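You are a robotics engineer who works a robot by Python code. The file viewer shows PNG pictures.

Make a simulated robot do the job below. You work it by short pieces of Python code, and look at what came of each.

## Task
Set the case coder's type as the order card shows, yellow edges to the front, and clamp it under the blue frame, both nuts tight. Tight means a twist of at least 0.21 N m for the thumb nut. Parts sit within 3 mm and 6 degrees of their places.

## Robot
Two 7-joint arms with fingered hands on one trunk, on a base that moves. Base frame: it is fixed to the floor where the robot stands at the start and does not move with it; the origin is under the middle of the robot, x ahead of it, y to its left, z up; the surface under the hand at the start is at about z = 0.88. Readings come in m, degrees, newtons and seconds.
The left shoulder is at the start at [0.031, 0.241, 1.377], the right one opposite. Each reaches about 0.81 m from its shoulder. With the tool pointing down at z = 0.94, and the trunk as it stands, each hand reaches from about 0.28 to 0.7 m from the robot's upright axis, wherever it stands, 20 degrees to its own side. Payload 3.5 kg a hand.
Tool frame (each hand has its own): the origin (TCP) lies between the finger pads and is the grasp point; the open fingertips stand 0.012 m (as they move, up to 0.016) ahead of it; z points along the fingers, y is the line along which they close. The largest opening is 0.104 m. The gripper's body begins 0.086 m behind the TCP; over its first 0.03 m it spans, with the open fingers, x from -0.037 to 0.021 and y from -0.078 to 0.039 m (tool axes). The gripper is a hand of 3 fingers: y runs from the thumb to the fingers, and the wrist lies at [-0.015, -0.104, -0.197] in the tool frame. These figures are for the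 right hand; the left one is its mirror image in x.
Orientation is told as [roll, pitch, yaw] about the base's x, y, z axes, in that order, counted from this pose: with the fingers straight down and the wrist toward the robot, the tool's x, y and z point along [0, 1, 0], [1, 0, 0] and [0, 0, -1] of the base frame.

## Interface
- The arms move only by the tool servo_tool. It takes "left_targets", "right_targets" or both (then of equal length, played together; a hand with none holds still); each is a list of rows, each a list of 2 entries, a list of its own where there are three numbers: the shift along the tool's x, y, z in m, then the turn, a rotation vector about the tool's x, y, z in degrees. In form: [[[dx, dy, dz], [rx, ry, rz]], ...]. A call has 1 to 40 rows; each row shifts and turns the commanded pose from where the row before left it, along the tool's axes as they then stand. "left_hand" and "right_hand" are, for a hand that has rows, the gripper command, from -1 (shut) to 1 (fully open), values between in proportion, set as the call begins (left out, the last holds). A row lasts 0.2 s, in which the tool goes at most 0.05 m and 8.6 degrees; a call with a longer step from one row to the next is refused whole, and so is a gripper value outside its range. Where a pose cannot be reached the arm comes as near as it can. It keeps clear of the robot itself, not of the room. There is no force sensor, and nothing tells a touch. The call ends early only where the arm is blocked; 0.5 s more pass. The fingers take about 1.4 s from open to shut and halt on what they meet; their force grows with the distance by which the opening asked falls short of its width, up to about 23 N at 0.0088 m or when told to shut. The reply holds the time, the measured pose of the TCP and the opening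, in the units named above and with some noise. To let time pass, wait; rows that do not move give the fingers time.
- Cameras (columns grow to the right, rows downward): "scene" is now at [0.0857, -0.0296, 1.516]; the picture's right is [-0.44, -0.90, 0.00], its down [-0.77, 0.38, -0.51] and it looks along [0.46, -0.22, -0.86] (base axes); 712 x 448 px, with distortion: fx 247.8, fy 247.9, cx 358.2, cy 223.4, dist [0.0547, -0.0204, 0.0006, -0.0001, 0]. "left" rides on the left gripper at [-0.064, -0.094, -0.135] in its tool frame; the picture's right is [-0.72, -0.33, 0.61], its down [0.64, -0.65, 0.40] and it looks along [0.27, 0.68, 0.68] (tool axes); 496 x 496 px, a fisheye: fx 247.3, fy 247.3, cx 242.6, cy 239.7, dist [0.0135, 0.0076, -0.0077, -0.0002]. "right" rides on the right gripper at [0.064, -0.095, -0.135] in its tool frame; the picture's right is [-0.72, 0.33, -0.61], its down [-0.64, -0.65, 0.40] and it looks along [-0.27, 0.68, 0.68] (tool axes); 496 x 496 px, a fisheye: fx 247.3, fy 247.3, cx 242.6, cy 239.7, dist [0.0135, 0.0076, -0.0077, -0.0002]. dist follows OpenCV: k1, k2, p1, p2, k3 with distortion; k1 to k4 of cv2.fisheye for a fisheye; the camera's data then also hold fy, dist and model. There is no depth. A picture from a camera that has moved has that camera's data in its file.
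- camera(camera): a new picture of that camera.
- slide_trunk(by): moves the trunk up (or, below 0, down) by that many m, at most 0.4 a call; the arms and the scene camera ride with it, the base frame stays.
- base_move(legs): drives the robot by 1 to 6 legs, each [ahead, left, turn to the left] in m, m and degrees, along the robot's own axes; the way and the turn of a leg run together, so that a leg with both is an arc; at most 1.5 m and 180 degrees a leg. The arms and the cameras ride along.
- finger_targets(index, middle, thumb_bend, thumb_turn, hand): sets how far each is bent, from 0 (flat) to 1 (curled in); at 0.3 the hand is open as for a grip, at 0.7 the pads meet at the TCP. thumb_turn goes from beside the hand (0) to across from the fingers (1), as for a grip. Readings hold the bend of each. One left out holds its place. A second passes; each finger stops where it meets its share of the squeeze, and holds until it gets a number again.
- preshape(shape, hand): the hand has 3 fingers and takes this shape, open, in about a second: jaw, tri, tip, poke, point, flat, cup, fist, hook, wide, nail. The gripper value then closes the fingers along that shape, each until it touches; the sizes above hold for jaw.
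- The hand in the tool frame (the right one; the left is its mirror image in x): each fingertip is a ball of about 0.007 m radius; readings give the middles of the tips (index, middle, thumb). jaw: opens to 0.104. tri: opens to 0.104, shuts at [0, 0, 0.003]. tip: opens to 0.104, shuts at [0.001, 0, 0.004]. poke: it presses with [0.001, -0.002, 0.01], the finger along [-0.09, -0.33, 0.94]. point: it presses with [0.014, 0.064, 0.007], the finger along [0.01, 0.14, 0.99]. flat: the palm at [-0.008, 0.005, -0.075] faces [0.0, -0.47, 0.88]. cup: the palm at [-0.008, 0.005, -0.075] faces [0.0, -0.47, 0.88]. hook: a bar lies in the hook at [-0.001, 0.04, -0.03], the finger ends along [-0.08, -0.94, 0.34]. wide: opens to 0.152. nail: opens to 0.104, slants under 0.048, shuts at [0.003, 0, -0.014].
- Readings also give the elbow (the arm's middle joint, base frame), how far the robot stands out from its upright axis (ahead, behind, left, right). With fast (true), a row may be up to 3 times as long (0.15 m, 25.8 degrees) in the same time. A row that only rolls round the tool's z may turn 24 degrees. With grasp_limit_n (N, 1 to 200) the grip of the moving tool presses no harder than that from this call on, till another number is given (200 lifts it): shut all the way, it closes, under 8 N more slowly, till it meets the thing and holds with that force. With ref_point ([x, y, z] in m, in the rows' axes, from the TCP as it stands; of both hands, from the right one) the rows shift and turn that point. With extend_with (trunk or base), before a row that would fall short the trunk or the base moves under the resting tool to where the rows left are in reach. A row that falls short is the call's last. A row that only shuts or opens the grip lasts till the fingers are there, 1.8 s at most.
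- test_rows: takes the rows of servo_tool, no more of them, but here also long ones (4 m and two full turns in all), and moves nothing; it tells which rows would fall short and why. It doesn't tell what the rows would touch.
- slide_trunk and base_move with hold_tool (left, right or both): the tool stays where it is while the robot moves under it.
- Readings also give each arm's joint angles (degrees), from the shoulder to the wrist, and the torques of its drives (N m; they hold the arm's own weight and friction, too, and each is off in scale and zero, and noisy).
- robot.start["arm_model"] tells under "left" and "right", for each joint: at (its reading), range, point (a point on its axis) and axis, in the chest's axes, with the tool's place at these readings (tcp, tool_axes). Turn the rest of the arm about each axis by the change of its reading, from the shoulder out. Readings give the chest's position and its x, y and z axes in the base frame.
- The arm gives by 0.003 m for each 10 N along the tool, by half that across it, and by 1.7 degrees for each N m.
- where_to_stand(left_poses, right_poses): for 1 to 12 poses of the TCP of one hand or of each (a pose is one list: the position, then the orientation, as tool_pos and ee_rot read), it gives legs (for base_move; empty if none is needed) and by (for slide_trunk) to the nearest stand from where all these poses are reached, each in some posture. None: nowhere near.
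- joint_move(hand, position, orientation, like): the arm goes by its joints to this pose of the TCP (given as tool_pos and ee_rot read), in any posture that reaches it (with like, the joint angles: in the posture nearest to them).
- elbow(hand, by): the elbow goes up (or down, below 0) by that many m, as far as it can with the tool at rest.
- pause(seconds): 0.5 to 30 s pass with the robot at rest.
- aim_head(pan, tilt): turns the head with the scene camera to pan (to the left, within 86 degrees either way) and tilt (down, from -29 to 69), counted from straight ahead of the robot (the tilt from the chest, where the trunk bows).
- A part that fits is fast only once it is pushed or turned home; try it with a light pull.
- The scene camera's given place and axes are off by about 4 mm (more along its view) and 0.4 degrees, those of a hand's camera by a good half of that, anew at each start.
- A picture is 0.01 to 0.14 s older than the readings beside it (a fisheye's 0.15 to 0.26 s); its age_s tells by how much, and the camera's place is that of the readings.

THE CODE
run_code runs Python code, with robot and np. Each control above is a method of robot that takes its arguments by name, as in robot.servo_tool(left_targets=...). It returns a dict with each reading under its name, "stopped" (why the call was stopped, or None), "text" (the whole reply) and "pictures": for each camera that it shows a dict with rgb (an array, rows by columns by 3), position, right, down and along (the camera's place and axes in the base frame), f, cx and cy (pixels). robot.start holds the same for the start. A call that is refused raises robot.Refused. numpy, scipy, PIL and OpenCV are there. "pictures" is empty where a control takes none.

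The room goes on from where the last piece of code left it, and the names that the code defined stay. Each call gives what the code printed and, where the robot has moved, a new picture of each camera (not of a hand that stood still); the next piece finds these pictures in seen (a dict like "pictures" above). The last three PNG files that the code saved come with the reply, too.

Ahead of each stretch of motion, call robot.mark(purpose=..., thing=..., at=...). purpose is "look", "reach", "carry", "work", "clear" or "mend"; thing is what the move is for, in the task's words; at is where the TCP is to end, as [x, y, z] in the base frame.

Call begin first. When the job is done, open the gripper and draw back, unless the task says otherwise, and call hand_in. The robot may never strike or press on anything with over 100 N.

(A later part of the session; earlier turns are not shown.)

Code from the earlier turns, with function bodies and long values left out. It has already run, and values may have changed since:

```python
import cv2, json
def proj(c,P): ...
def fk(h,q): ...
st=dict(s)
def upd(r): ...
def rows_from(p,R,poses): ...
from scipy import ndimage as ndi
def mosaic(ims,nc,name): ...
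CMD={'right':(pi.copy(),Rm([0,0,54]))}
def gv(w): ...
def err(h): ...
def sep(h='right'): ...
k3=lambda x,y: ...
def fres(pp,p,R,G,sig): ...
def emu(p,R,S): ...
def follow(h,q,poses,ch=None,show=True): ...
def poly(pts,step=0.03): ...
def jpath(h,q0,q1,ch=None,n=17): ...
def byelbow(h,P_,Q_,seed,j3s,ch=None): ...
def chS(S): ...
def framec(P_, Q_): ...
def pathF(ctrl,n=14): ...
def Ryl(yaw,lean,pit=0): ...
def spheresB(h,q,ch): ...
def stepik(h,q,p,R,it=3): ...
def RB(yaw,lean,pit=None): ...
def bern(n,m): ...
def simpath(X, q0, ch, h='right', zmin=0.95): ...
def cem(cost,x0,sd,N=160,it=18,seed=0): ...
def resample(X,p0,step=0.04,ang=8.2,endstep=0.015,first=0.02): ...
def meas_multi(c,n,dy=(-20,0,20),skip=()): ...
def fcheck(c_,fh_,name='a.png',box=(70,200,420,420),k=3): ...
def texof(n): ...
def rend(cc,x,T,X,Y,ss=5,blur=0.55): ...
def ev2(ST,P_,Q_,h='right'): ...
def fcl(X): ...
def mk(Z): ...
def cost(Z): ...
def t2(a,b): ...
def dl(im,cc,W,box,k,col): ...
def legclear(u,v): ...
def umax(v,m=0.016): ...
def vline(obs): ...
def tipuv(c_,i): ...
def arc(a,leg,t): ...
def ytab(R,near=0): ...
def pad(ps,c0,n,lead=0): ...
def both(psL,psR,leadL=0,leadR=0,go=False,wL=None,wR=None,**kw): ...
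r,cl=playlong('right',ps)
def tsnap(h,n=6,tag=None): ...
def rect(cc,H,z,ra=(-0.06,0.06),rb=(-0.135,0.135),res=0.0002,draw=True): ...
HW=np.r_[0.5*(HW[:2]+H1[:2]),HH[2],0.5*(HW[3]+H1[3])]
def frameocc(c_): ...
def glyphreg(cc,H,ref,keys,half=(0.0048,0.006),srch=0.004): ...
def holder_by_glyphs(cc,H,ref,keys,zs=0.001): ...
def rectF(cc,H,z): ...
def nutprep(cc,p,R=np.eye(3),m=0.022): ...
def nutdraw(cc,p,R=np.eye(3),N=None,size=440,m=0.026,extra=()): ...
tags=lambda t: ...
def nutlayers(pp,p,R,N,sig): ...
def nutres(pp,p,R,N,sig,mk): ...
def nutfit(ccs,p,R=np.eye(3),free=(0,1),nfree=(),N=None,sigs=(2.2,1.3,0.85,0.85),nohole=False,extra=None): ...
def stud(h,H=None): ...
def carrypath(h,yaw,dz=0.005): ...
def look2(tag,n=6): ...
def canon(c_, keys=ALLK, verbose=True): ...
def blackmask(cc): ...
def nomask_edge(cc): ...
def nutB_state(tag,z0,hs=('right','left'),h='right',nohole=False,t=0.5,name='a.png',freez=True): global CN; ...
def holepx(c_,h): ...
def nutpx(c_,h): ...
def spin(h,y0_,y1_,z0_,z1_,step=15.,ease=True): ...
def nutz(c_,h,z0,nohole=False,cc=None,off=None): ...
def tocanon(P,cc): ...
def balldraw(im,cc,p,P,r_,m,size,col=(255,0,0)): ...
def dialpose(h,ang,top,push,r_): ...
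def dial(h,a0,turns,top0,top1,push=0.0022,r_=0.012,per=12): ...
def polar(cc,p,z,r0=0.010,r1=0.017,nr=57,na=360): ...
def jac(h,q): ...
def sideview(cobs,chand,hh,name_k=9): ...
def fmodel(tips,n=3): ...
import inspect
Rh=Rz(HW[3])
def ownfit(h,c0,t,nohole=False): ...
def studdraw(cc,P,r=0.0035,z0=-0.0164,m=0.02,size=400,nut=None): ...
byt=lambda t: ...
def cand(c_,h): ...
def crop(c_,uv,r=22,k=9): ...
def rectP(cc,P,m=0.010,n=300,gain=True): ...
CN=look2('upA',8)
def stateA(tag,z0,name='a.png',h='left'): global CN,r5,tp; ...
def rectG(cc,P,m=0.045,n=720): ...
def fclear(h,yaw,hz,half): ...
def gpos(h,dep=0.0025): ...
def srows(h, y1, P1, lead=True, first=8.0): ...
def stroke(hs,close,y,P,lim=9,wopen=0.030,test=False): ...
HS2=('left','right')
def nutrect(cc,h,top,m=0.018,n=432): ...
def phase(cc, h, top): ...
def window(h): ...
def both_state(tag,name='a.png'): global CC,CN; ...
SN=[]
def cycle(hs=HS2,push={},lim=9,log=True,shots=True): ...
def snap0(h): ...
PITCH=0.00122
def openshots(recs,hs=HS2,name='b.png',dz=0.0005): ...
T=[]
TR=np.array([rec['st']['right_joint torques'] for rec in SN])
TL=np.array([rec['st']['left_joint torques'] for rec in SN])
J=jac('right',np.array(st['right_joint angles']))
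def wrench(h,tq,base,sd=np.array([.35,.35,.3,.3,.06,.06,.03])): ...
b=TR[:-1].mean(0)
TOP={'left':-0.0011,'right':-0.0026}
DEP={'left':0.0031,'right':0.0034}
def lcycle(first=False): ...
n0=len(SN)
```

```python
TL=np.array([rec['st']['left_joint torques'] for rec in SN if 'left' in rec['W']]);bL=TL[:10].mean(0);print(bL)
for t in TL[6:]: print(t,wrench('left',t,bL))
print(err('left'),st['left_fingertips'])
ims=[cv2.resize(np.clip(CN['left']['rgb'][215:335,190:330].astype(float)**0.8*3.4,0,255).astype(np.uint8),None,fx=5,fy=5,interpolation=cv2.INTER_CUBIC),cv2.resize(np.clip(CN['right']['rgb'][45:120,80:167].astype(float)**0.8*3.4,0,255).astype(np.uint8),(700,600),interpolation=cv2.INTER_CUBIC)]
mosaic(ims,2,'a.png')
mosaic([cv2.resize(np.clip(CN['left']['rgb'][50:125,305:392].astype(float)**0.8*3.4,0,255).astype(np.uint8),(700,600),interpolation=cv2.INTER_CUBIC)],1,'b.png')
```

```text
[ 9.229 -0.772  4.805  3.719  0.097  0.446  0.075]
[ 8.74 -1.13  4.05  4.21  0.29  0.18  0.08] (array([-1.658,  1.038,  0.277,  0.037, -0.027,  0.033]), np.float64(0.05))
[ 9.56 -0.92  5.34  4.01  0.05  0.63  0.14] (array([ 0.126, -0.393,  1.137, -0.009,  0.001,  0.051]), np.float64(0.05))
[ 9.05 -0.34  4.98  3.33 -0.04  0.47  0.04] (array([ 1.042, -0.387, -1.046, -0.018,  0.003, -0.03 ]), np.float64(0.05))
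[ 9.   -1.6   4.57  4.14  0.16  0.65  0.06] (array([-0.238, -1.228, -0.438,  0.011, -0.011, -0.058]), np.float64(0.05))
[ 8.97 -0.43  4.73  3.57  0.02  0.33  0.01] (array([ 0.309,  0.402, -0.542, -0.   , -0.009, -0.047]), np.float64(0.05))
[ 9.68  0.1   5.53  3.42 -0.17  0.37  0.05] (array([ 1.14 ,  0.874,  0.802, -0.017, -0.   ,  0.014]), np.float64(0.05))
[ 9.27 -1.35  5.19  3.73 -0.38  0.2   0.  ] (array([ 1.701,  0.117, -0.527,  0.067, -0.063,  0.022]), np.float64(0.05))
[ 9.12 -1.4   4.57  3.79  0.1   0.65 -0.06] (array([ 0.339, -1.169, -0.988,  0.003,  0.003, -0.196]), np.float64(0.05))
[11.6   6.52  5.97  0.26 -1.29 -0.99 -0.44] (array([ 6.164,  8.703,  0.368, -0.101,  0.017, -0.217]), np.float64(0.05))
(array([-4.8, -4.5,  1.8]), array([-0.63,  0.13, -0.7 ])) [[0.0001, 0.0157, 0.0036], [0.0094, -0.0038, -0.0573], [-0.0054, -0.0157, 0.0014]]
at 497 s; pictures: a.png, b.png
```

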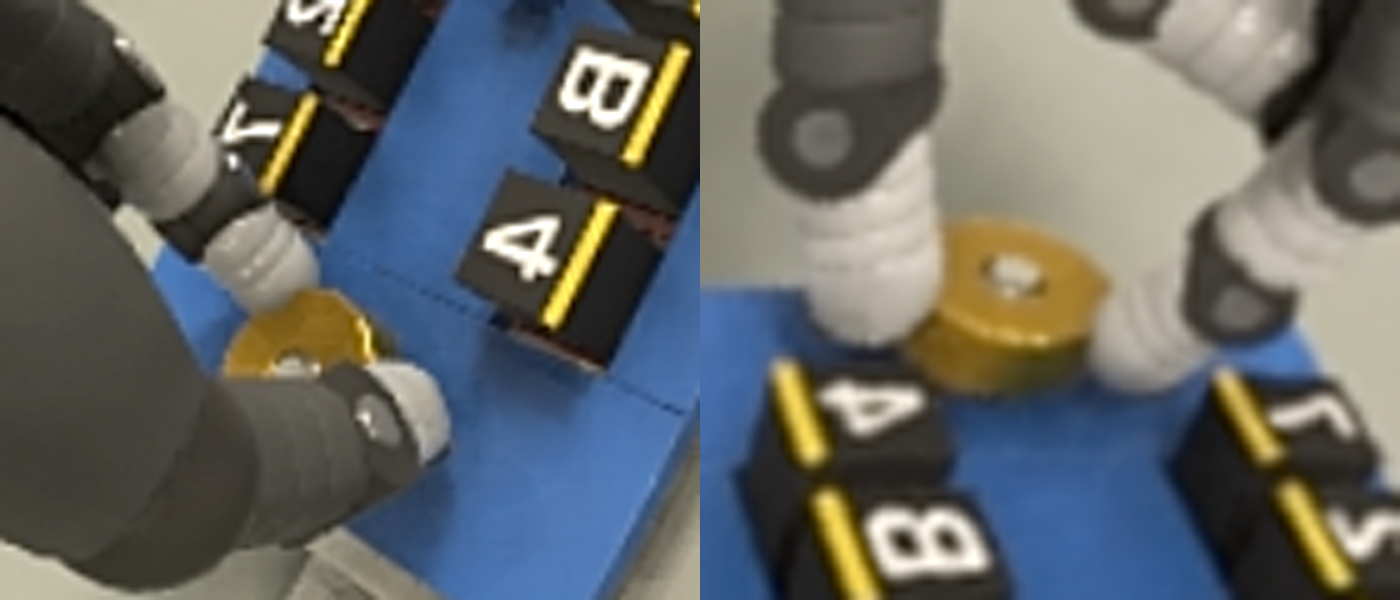

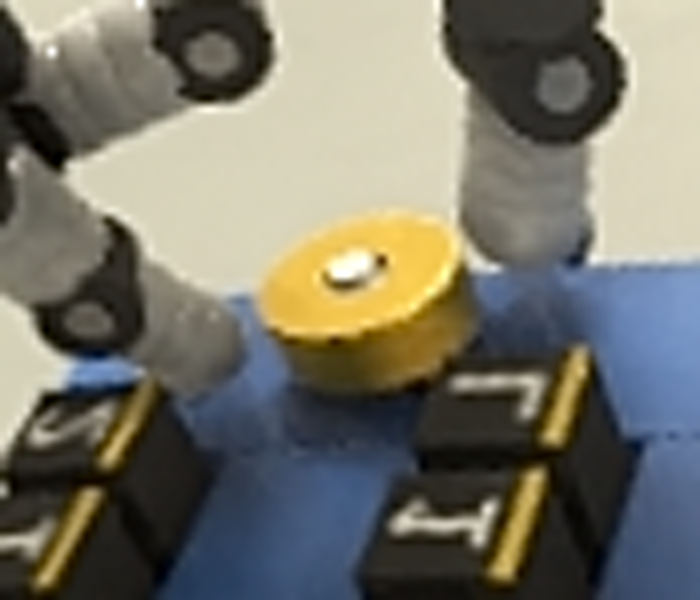

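```python
TOP={'left':-0.0022,'right':-0.0026};DEP={'left':0.0035,'right':0.0034}
robot.mark(purpose='work',thing='both thumb nuts',at=gpos('right',0.0034).tolist())
stroke(('left',),False,{'left':26},{'left':gpos('left',DEP['left'])})
both_state('t0');B0={h:np.array(st[h+'_joint torques']) for h in HS2};print(B0,[phase(CC[h],h,TOP[h]+0.0005) for h in HS2])
Z=[[[0,0,0],[0,0,0]]]
upd(robot.servo_tool(left_targets=Z,right_targets=Z,left_hand=gv(0.004),right_hand=gv(0.004),grasp_limit_n=19))
def gauge(h,base):
    w,_=wrench(h,st[h+'_joint torques'],base);R=CMD[h][1];t=np.array(st[h+'_fingertips'])
    return dict(Mz=float(w[5]),F=(R.T@w[:3]).round(1),thx=round(t[2,0]*1e3,1),inx=round(t[0,0]*1e3,1),y=(t[[0,2],1]*1e3).round(1),e=(R.T@err(h)[0]).round(1),tq=st[h+'_joint torques'][4:])
for h in HS2: print(h,gauge(h,B0[h]))
B1={h:np.array(st[h+'_joint torques']) for h in HS2}
both_state('t1','b.png')
```

```text
left top -0.84 (exp -2.20) 6.7 tcp [ 0.1  0.9 -1.2] cmd [-1.4  1.5 -2.3] yaw 26.3 tips [[0.1, 22.3, 4.2], [0.8, -22.9, 2.9]] turn 1602
right top -3.05 (exp -2.60) 5.3 tcp [ 0.6  0.1 -3.7] cmd [ 2.   0.1 -2.5] yaw 25.9 tips [[0.0, 23.4, 3.0], [-0.8, -23.1, 3.8]] turn 1305
{'left': array([ 8.73, -4.62,  3.65,  3.93, -0.7 , -0.06,  0.03]), 'right': array([ 3.02,  3.3 ,  1.94,  4.27, -0.24,  0.55,  0.09])} [(3.6, 0.07, 131, 0.17), (8.8, 0.16, 132, 0.26)]
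left {'Mz': 0.053, 'F': array([-1.9, -0.4, -0.6]), 'thx': np.float64(-0.9), 'inx': np.float64(-1.4), 'y': array([ 17.1, -17.9]), 'e': array([ 0.8,  1.7, -0.2]), 'tq': [-0.66, 0.39, 0.16]}
right {'Mz': -0.031, 'F': array([ 1.2, -1.4, -2.1]), 'thx': np.float64(1.7), 'inx': np.float64(0.8), 'y': array([ 16.4, -18.5]), 'e': array([ 1. , -1. ,  0.3]), 'tq': [-0.04, 0.67, 0.14]}
left top -1.24 (exp -2.20) 6.5 tcp [ 0.3  1.7 -2.5] cmd [-1.4  1.5 -2.3] yaw 26.2 tips [[-1.4, 17.1, 3.4], [-0.9, -17.9, 1.7]] turn 1602
right top -2.78 (exp -2.60) 4.3 tcp [ 0.4  0.  -3.4] cmd [ 2.   0.1 -2.5] yaw 25.8 tips [[0.8, 16.4, 3.6], [1.7, -18.5, 2.7]] turn 1305
at 501 s; pictures: scene, right, left, a.png, b.png
```

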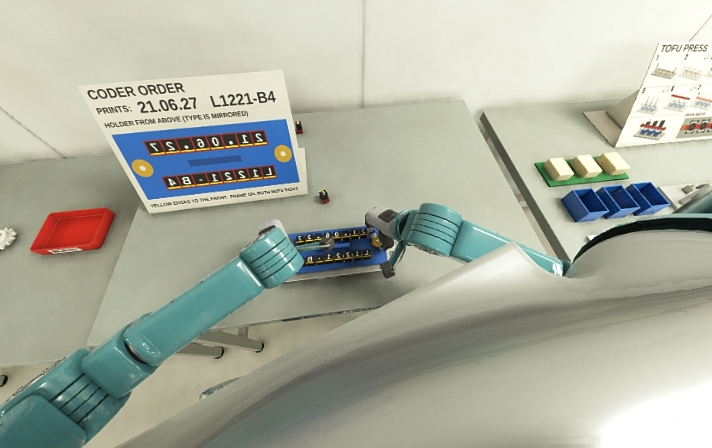

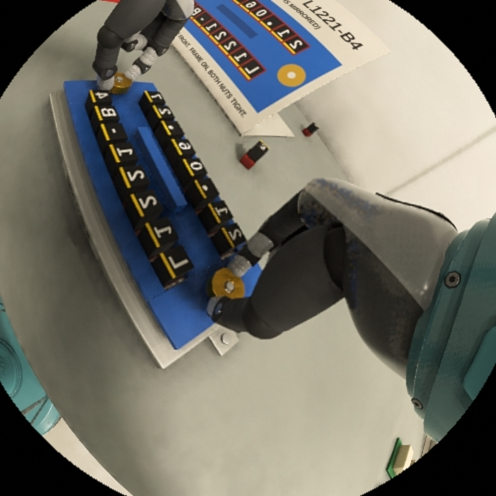

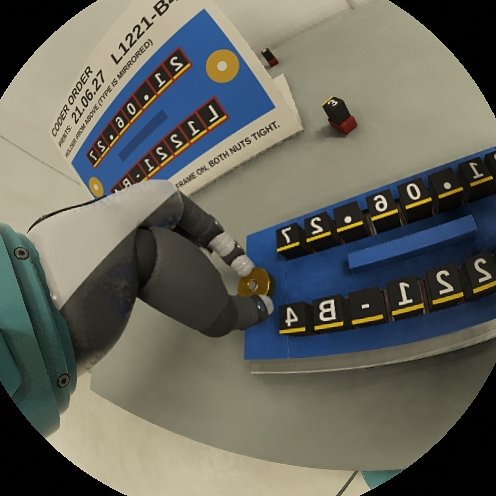

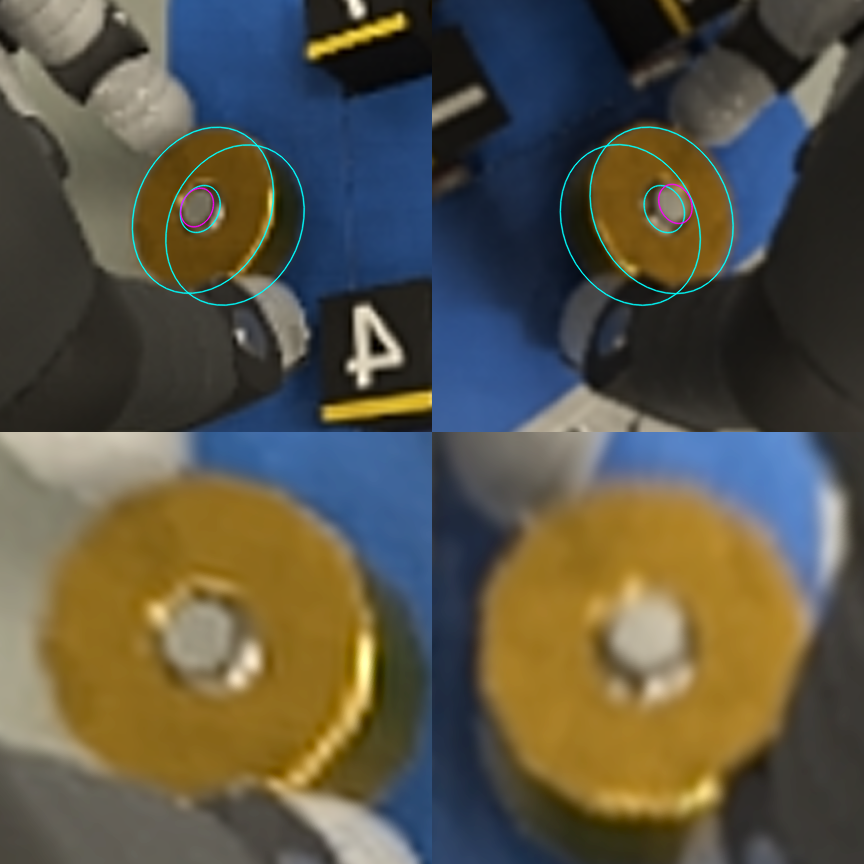

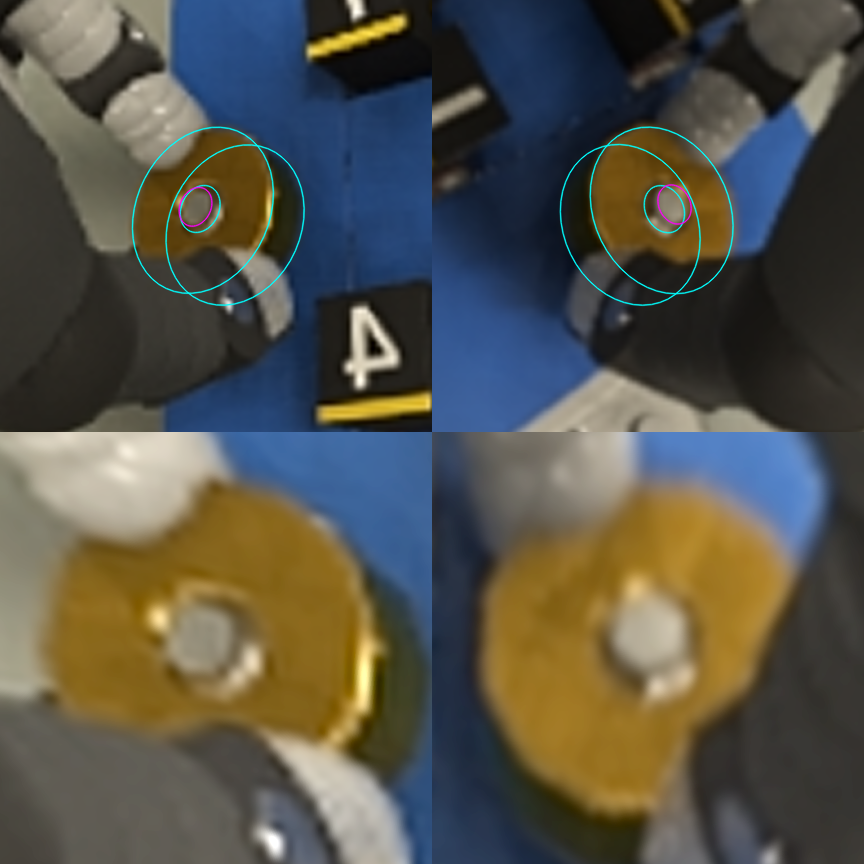

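```python
AXT={h:CMD[h][0].copy() for h in HS2};XO={h:0. for h in HS2};BB={h:(B0[h]+B1[h])/2 for h in HS2}
def twist(d,xo):
    kw={};new={}
    n=max(int(np.ceil(v/8.0)) for v in d.values())
    for h in d:
        p,R=CMD[h];y0=ytab(R);ps=[]
        for a in np.arange(1,n+1)/n:
            Q=Ryl(y0-d[h]*a,0);ps.append((AXT[h]+Q[:,0]*(XO[h]+(xo[h]-XO[h])*a),Q))
        kw[h+'_targets']=rows_from(p,R,ps);new[h]=ps[-1];XO[h]=xo[h]
    r=upd(robot.servo_tool(**kw));CMD.update(new)
    for h in d: print(h,'yaw',round(ytab(CMD[h][1]),1),'xo',XO[h],gauge(h,BB[h]),'rot',err(h)[1])
twist({'left':14,'right':14},{'left':0.0020,'right':0.0020})
both_state('t2')
```

```text
left yaw 12.0 xo 0.002 {'Mz': -0.114, 'F': array([ 0.6, -1. ,  1. ]), 'thx': np.float64(-4.8), 'inx': np.float64(0.3), 'y': array([ 16.9, -17. ]), 'e': array([ 0.4,  0.4, -0.7]), 'tq': [-0.24, 0.18, 0.03]} rot [ 0.18 -0.13  0.1 ]
right yaw 12.0 xo 0.002 {'Mz': -0.145, 'F': array([ 1.2,  0.2, -2.2]), 'thx': np.float64(-4.2), 'inx': np.float64(0.8), 'y': array([ 16.8, -17.9]), 'e': array([ 0.2, -1.1,  0.7]), 'tq': [-0.34, 0.92, 0.25]} rot [ 0.2  -0.03  0.2 ]
left top -1.66 (exp -2.20) 7.4 tcp [-0.   3.  -2.4] cmd [-1.8  3.5 -2.3] yaw 12.1 tips [[0.3, 16.9, 3.6], [-4.8, -17.0, 2.7]] turn 1602
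right top -2.65 (exp -2.60) 4.4 tcp [-0.1  1.5 -3.4] cmd [ 1.6  2.1 -2.5] yaw 12.2 tips [[0.8, 16.8, 2.9], [-4.2, -17.9, 2.4]] turn 1305
at 502 s; pictures: scene, right, left, a.png
```

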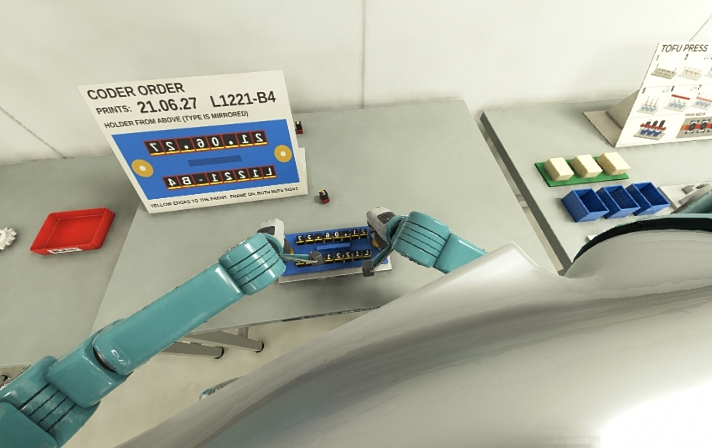

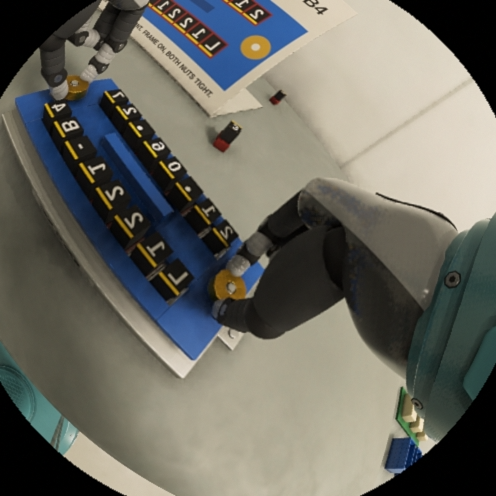

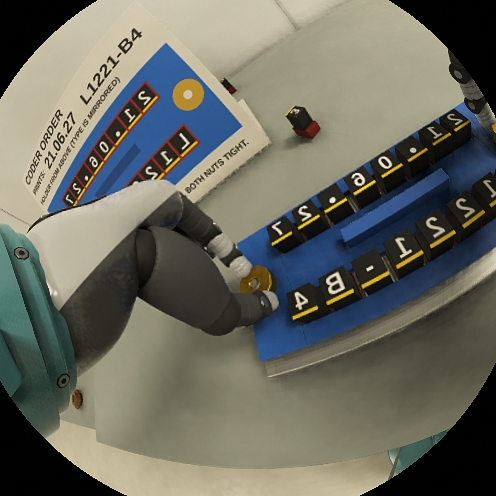

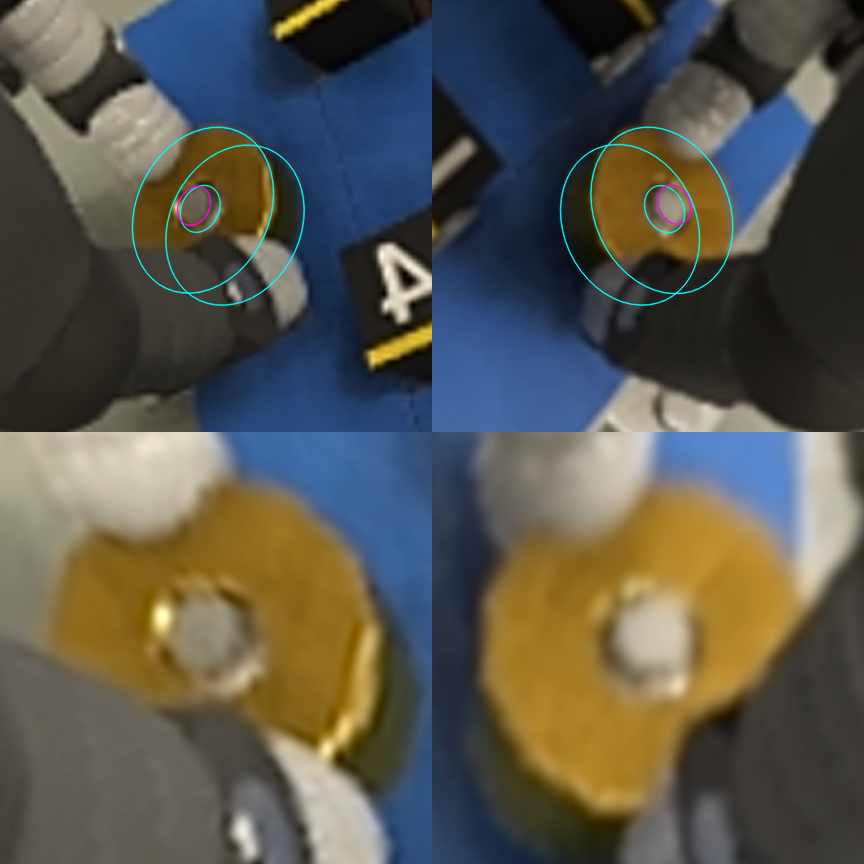

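```python
twist({'left':12,'right':12},{'left':0.0038,'right':0.0042})
both_state('t3');print([phase(CC[h],h,TOP[h]+0.0005) for h in HS2])
```

```text
left yaw 0.0 xo 0.0038 {'Mz': -0.31, 'F': array([2.8, 0.1, 0.8]), 'thx': np.float64(-7.7), 'inx': np.float64(0.3), 'y': array([ 16.9, -16.5]), 'e': array([-1. ,  0.2, -1.3]), 'tq': [-0.69, -0.03, -0.17]} rot [ 0.06 -0.13  0.2 ]
right yaw 0.0 xo 0.0042 {'Mz': -0.349, 'F': array([ 3.7, -0.4, -3. ]), 'thx': np.float64(-5.6), 'inx': np.float64(0.8), 'y': array([ 16.8, -19. ]), 'e': array([-1.5, -2.6, -0.3]), 'tq': [-0.13, 1.17, 0.47]} rot [0.13 0.06 0.4 ]
left top -1.95 (exp -2.20) 8.2 tcp [-0.   3.6 -2.1] cmd [-1.4  5.3 -2.3] yaw 0.2 tips [[0.3, 16.9, 3.6], [-7.7, -16.5, 3.2]] turn 1602
right top -2.19 (exp -2.60) 4.3 tcp [ 0.1  2.7 -3. ] cmd [ 2.   4.3 -2.5] yaw 0.4 tips [[0.8, 16.8, 2.9], [-5.6, -19.0, 2.0]] turn 1305
[(29.3, 0.19, 71, 0.3), (11.9, 0.33, 96, 0.37)]
at 503 s; pictures: scene, right, left, a.png
```

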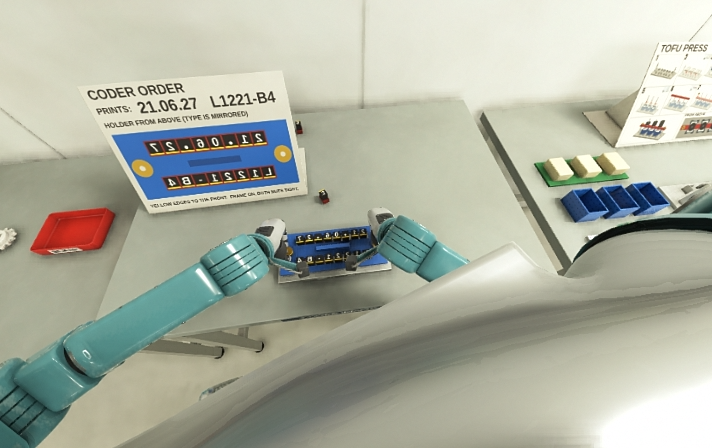

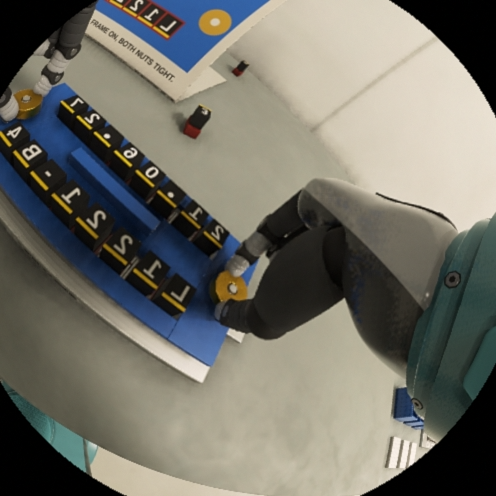

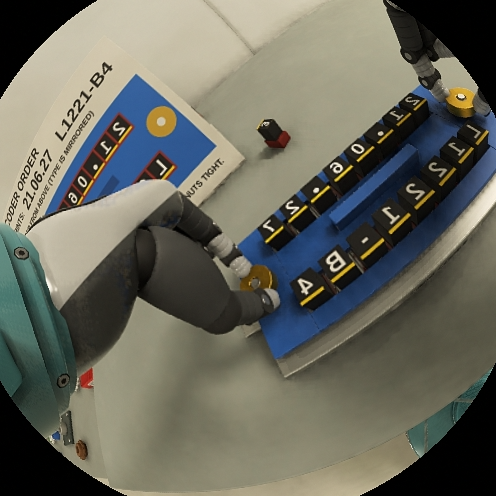

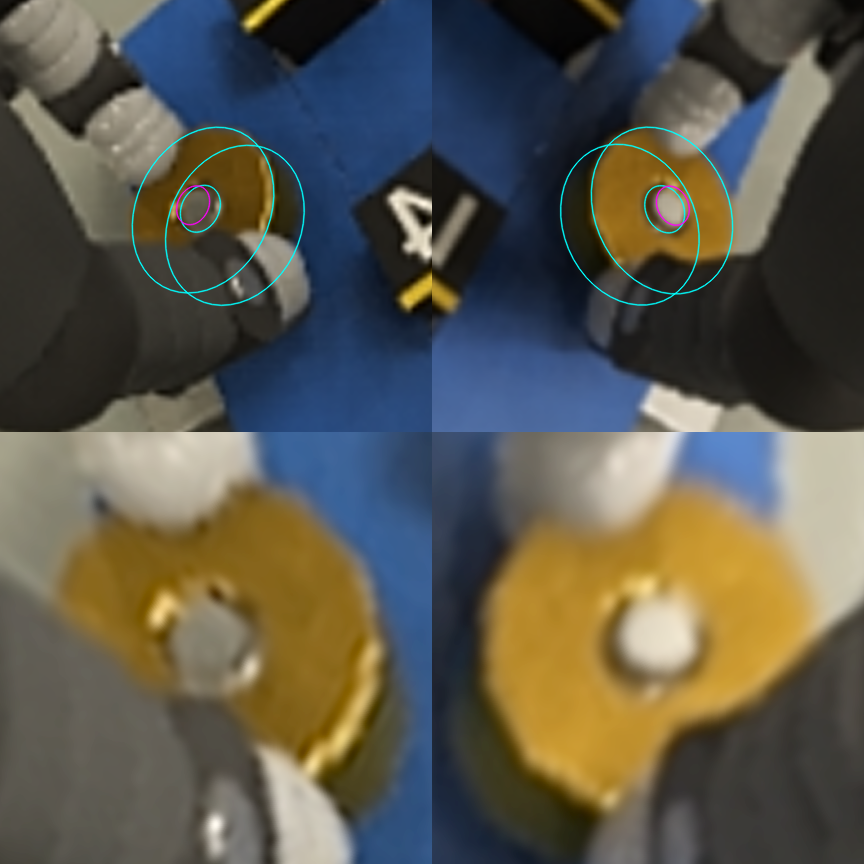

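```python
U={'left':np.array([8.6,-2.5,4.45,4.25,-0.57,0.2,0.08]),'right':np.array([3.56,2.06,2.0,4.42,-0.38,0.37,0.09])}
for h in HS2: print(h,'vs unloaded',gauge(h,U[h]))
twist({'left':6,'right':6},{'left':0.0042,'right':0.0043})
LD={h:np.array(st[h+'_joint torques']) for h in HS2}
for h in HS2: print(h,'vs unloaded',gauge(h,U[h]),LD[h])
both_state('t4');print([phase(CC[h],h,TOP[h]+0.0005) for h in HS2])
mosaic([nutrect(canon(byt(t+h[0].upper()),verbose=False),h,TOP[h]+0.0006,n=300) for h in HS2 for t in('t0','t1','t2','t3','t4')],5,'b.png')
```

```text
left vs unloaded {'Mz': -0.241, 'F': array([ 1.9, -0.2, -0. ]), 'thx': np.float64(-7.7), 'inx': np.float64(0.3), 'y': array([ 16.9, -16.5]), 'e': array([-1. ,  0.2, -1.3]), 'tq': [-0.69, -0.03, -0.17]}
right vs unloaded {'Mz': -0.3, 'F': array([ 4.8, -0.5, -2.5]), 'thx': np.float64(-5.6), 'inx': np.float64(0.8), 'y': array([ 16.8, -19. ]), 'e': array([-1.5, -2.6, -0.3]), 'tq': [-0.13, 1.17, 0.47]}
left yaw -6.0 xo 0.0042 {'Mz': -0.382, 'F': array([ 2.5, -0.3,  1.3]), 'thx': np.float64(-3.8), 'inx': np.float64(-3.6), 'y': array([ 16.5, -17.8]), 'e': array([ 0.9,  0.7, -0.6]), 'tq': [-0.53, 0.11, -0.19]} rot [ 0.14 -0.18  0.6 ]
right yaw -6.0 xo 0.0043 {'Mz': -0.134, 'F': array([ -5.6, -10.1,  -4.3]), 'thx': np.float64(11.0), 'inx': np.float64(0.8), 'y': array([12.6, -1.2]), 'e': array([ 3.5,  1.2, -1. ]), 'tq': [0.24, -1.32, -0.14]} rot [ 0.45 -0.22  0.5 ]
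left vs unloaded {'Mz': -0.313, 'F': array([ 1.6, -0.2,  1. ]), 'thx': np.float64(-3.8), 'inx': np.float64(-3.6), 'y': array([ 16.5, -17.8]), 'e': array([ 0.9,  0.7, -0.6]), 'tq': [-0.53, 0.11, -0.19]} [ 8.64 -0.45  4.26  3.88 -0.53  0.11 -0.19]
right vs unloaded {'Mz': -0.085, 'F': array([ -4.5, -10.2,  -3.7]), 'thx': np.float64(11.0), 'inx': np.float64(0.8), 'y': array([12.6, -1.2]), 'e': array([ 3.5,  1.2, -1. ]), 'tq': [0.24, -1.32, -0.14]} [-0.37  0.08 -0.3   4.24  0.24 -1.32 -0.14]
left top -1.88 (exp -2.20) 8.4 tcp [ 0.9  5.4 -2.2] cmd [-1.   5.7 -2.3] yaw -5.4 tips [[-3.6, 16.5, 3.7], [-3.8, -17.8, 3.1]] turn 1602
right top -2.08 (exp -2.60) 5.7 tcp [ 1.7  7.3 -2. ] cmd [ 2.4  4.4 -2.5] yaw -5.5 tips [[0.8, 12.6, 2.1], [11.0, -1.2, -4.3]] turn 1305
[(20.1, 0.12, 87, 0.23), (15.8, 0.66, 43, 0.09)]
at 503 s; pictures: scene, right, left, a.png, b.png
```

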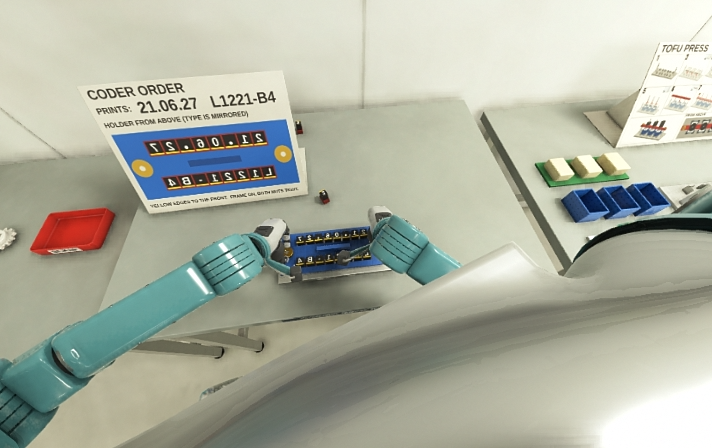

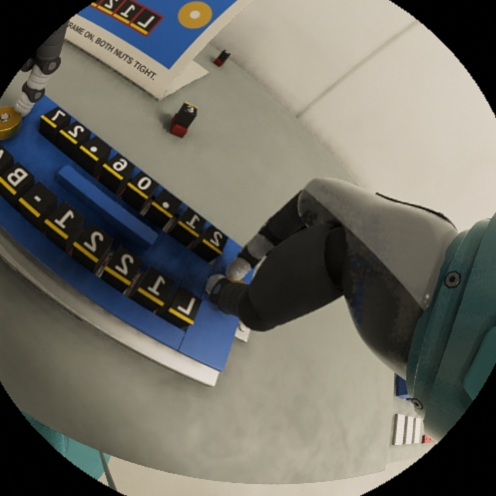

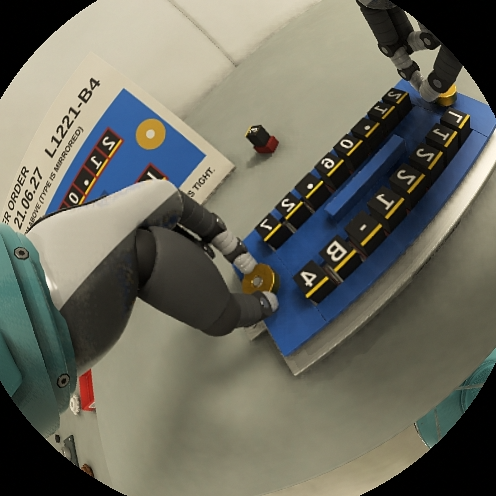

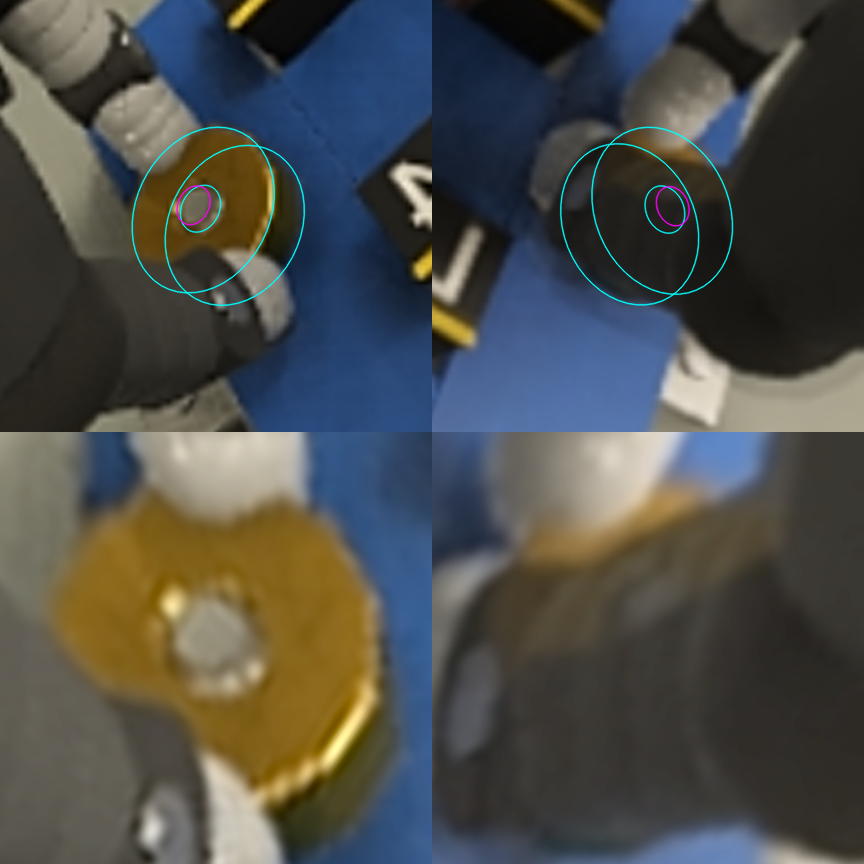

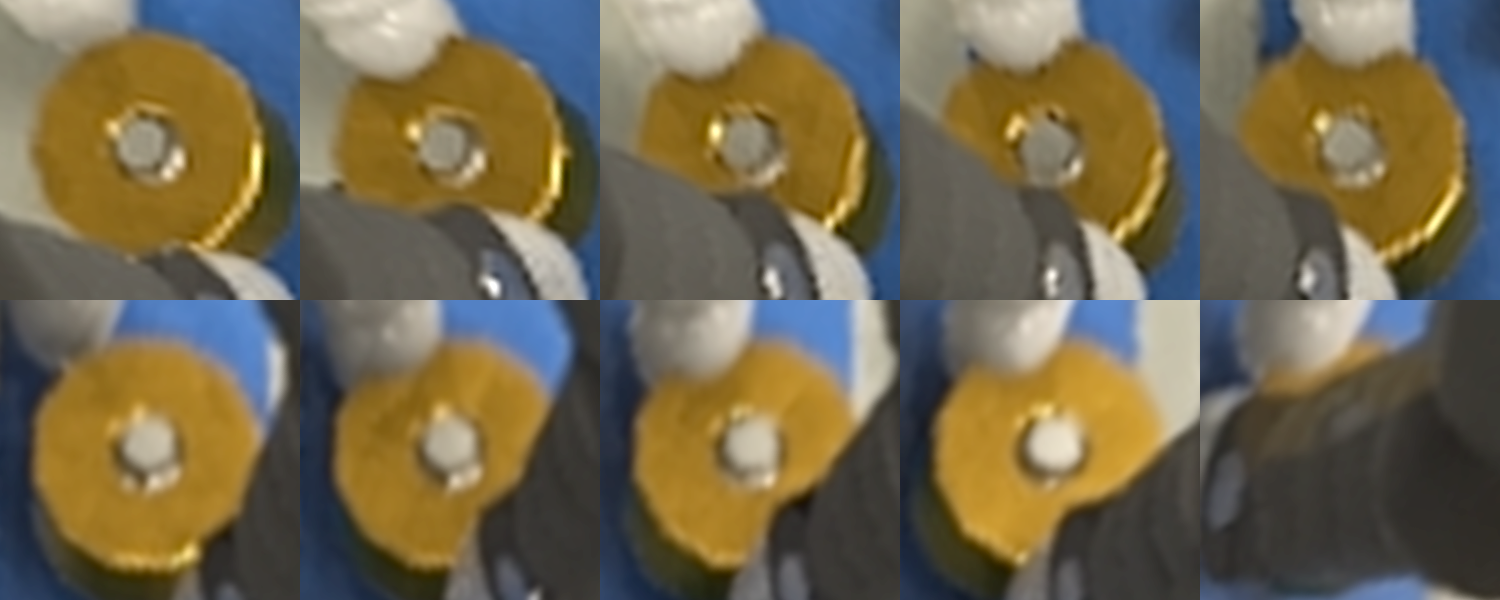

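```python
robot.mark(purpose='clear',thing='both thumb nuts',at=(CMD['right'][0]+[0,0,0.022]).tolist())
pl,Ql_=CMD['left'];pr,Qr_=CMD['right']
both([(pl,Ql_),(pl+[0,0,0.002],Ql_),(pl+[0,0,0.008],Ql_)],[(pr+[0,0,z],Qr_) for z in(0.004,0.009,0.014)],go=True,wL=0.034,grasp_limit_n=9)
UL=np.array(st['left_joint torques']);print('left loaded vs now',wrench('left',LD['left'],UL),err('left'))
both([(pl+[0,0,z],Ql_) for z in(0.015,0.022)],[(pr+[0,0,z],Qr_) for z in(0.019,0.022)],go=True,wR=0.036)
UR=np.array(st['right_joint torques']);print(UR,st['left_joint torques'],err('right'))
both_state('t5');print([phase(CC[h],h,TOP[h]+0.0005) for h in HS2])
mosaic([nutrect(canon(byt(t+h[0].upper()),verbose=False),h,TOP[h]+0.0006,n=480) for h in HS2 for t in('t0','t3','t5')],3,'b.png')
```

```text
rows 3 arms 0.031 card 0.157 [ 46.  28. -80. 114.  15. -74.  60.] [ -9.  16. -31. 134. -24. -96.  53.] ok
left loaded vs now (array([ 0.032,  1.298,  0.096, -0.02 , -0.021, -0.24 ]), np.float64(0.047)) (array([-0.4,  1. ,  0.2]), array([ 0.04,  0.09, -0.1 ]))
rows 2 arms 0.031 card 0.162 [ 47.  28. -79. 116.  17. -76.  60.] [ -8.  15. -31. 135. -24. -97.  52.] ok
[ 3.43 -0.23  1.02  4.12 -0.34  0.37  0.06] [9.06, -2.09, 4.82, 3.52, -0.48, 0.19, 0.08] (array([-0.8,  0.5,  1.2]), array([-0.  ,  0.22,  0.3 ]))
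left top -2.04 (exp -2.20) 7.9 tcp [ 0.3  4.3 19.6] cmd [-1.   5.7 19.7] yaw -6.1 tips [[-0.2, 24.4, 4.1], [-0.1, -24.7, 3.2]] turn 1602
right top -2.06 (exp -2.60) 6.5 tcp [ 0.3  4.4 19.7] cmd [ 2.4  4.4 19.5] yaw -5.7 tips [[-0.1, 26.0, 3.4], [0.3, -24.9, 2.7]] turn 1305
[(12.0, 0.14, 123, 0.12), (9.0, 0.1, 86, 0.1)]
at 505 s; pictures: scene, right, left, a.png, b.png
```

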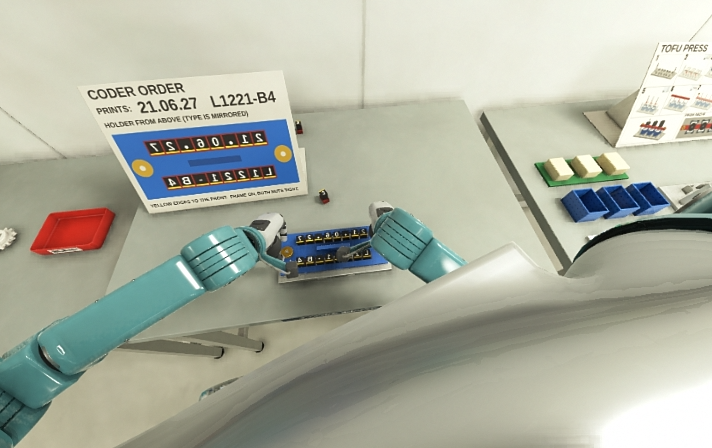

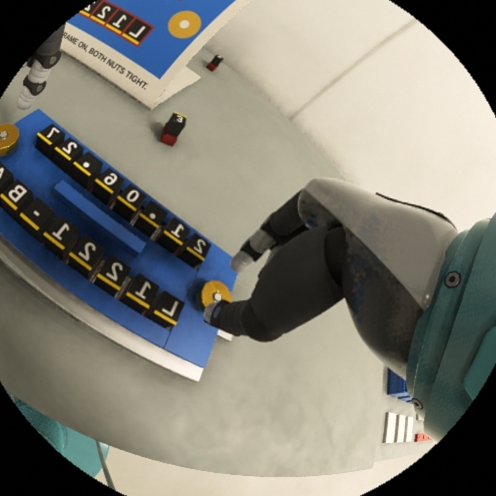

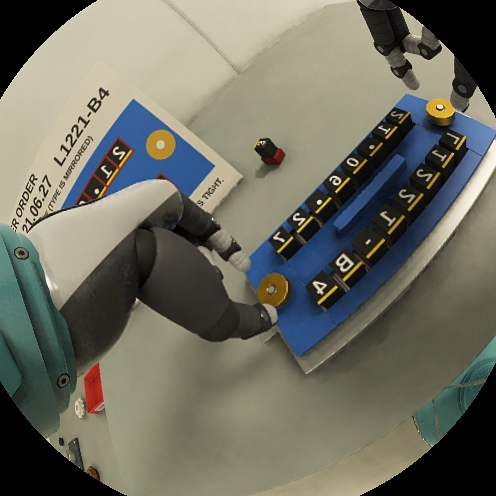

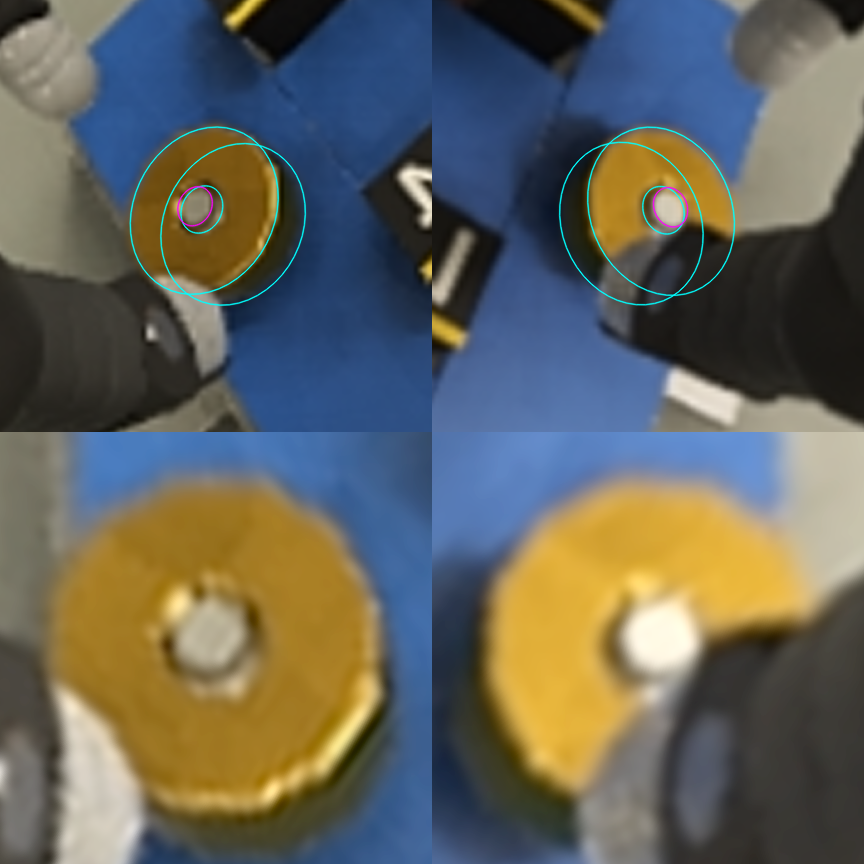

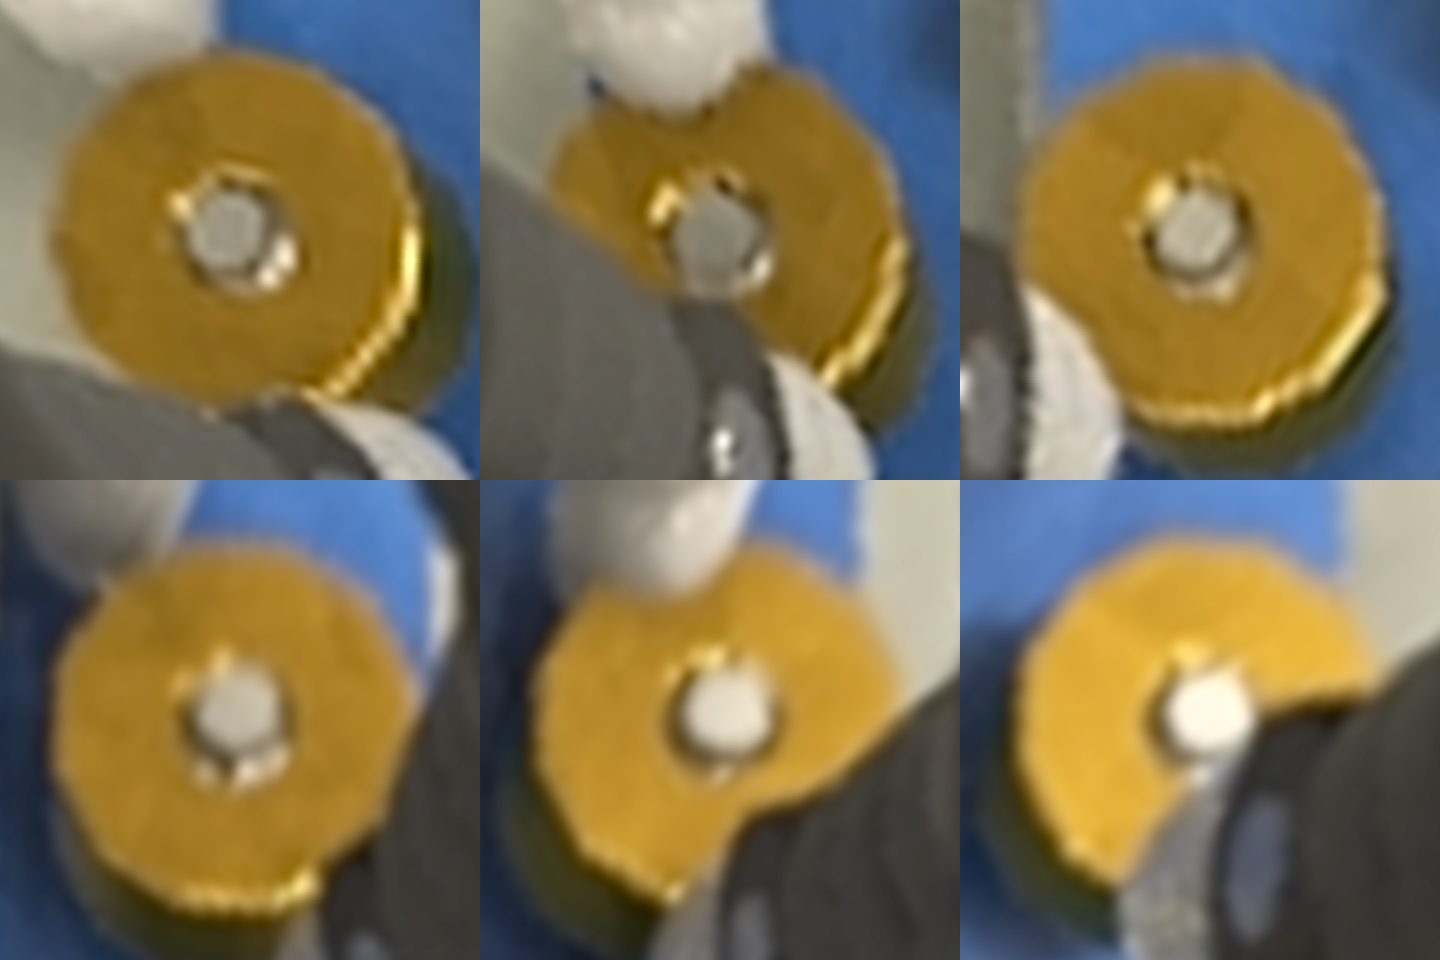

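```python
def rectH(cc,z,a0,a1,b0,b1,k=10):
    a=np.linspace(a1,a0,int((a1-a0)*1e3*k));b=np.linspace(b1,b0,int((b1-b0)*1e3*k));A,B=np.meshgrid(a,b,indexing='ij');W=np.r_[HW[:2],z]+A[...,None]*Rh[:,0]+B[...,None]*Rh[:,1];uv=proj(cc,W).astype(np.float32)
    return cv2.remap(cc['rgb'],uv[...,0],uv[...,1],cv2.INTER_CUBIC)
def edge_b(cc,z,a0,a1,b0,b1):
    im=rectH(cc,z,a0,a1,b0,b1).astype(float);g=((im[...,2]-im[...,0])/(im.sum(2)+1)).mean(0);d=abs(ndi.gaussian_filter1d(g,3,order=1));i=d.argmax();P=np.r_[HW[:2],z]+Rh@[(a0+a1)/2,(b0+b1)/2,0];v=Rh.T@(P-cc['position'])
    return round(b1*1e3-i*(b1-b0)*1e3/(len(g)-1),2),round(v[1]/-v[2],2)
def edge_a(cc,z,a0,a1,b0,b1):
    im=rectH(cc,z,a0,a1,b0,b1).astype(float);g=((im[...,2]-im[...,0])/(im.sum(2)+1)).mean(1);d=abs(ndi.gaussian_filter1d(g,3,order=1));i=d.argmax();P=np.r_[HW[:2],z]+Rh@[(a0+a1)/2,(b0+b1)/2,0];v=Rh.T@(P-cc['position'])
    return round(a1*1e3-i*(a1-a0)*1e3/(len(g)-1),2),round(v[0]/-v[2],2)
CV={t:canon(byt(t),verbose=False) for t in['t5L','t5R','t0L','t0R','c26L','c26R','t2R','t2L','c19R','c19L','upAL','upAR','preA','preAL']}
ZF=0.9144
ims=[]
for t in['t0L','t5L','t0R','t5R']:
    im=np.clip(rectH(CV[t],ZF,-0.06,0.06,-0.14,0.14,k=2.6).astype(float)**0.8*3.3,0,255).astype(np.uint8);cv2.putText(im,t,(4,16),0,0.6,(0,255,0));ims.append(im)
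mosaic(ims,2,'a.png')
for t in CV:
    print(t,'left end front',edge_b(CV[t],ZF,-0.042,-0.034,0.112,0.135),'left end back',edge_b(CV[t],ZF,0.034,0.042,0.112,0.135),'right end front',edge_b(CV[t],ZF,-0.042,-0.034,-0.135,-0.112),'right end back',edge_b(CV[t],ZF,0.034,0.042,-0.135,-0.112))
```

```text
t5L left end front (np.float64(124.45), np.float64(0.38)) left end back (np.float64(123.95), np.float64(0.38)) right end front (np.float64(-124.15), np.float64(-1.07)) right end back (np.float64(-124.96), np.float64(-1.07))
t5R left end front (np.float64(135.0), np.float64(0.92)) left end back (np.float64(122.95), np.float64(0.92)) right end front (np.float64(-125.16), np.float64(-0.53)) right end back (np.float64(-125.46), np.float64(-0.53))
t0L left end front (np.float64(124.35), np.float64(0.75)) left end back (np.float64(123.95), np.float64(0.75)) right end front (np.float64(-112.0), np.float64(-0.9)) right end back (np.float64(-112.0), np.float64(-0.9))
t0R left end front (np.float64(124.05), np.float64(1.47)) left end back (np.float64(124.05), np.float64(1.47)) right end front (np.float64(-124.35), np.float64(-0.19)) right end back (np.float64(-121.34), np.float64(-0.19))
c26L left end front (np.float64(123.65), np.float64(0.18)) left end back (np.float64(112.5), np.float64(0.18)) right end front (np.float64(-124.76), np.float64(-1.51)) right end back (np.float64(-112.8), np.float64(-1.51))
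c26R left end front (np.float64(124.25), np.float64(1.48)) left end back (np.float64(115.01), np.float64(1.48)) right end front (np.float64(-124.35), np.float64(-0.19)) right end back (np.float64(-121.94), np.float64(-0.19))
t2R left end front (np.float64(124.25), np.float64(1.3)) left end back (np.float64(123.25), np.float64(1.3)) right end front (np.float64(-124.35), np.float64(-0.37)) right end back (np.float64(-112.7), np.float64(-0.37))
t2L left end front (np.float64(124.66), np.float64(0.64)) left end back (np.float64(119.13), np.float64(0.64)) right end front (np.float64(-112.0), np.float64(-1.03)) right end back (np.float64(-130.28), np.float64(-1.03))
c19R left end front (np.float64(135.0), np.float64(0.91)) left end back (np.float64(135.0), np.float64(0.91)) right end front (np.float64(-125.36), np.float64(-0.75)) right end back (np.float64(-125.16), np.float64(-0.75))
c19L left end front (np.float64(123.95), np.float64(0.18)) left end back (np.float64(121.14), np.float64(0.18)) right end front (np.float64(-124.96), np.float64(-1.49)) right end back (np.float64(-125.06), np.float64(-1.49))
upAL left end front (np.float64(124.45), np.float64(0.53)) left end back (np.float64(113.51), np.float64(0.53)) right end front (np.float64(-112.0), np.float64(-0.99)) right end back (np.float64(-125.16), np.float64(-0.99))
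upAR left end front (np.float64(123.95), np.float64(1.09)) left end back (np.float64(123.15), np.float64(1.09)) right end front (np.float64(-124.86), np.float64(-0.34)) right end back (np.float64(-123.15), np.float64(-0.34))
preA left end front (np.float64(123.75), np.float64(1.1)) left end back (np.float64(123.25), np.float64(1.1)) right end front (np.float64(-124.76), np.float64(-0.34)) right end back (np.float64(-123.25), np.float64(-0.34))
preAL left end front (np.float64(124.45), np.float64(0.53)) left end back (np.float64(113.71), np.float64(0.53)) right end front (np.float64(-112.0), np.float64(-0.94)) right end back (np.float64(-124.86), np.float64(-0.94))
at 505 s; pictures: a.png
```

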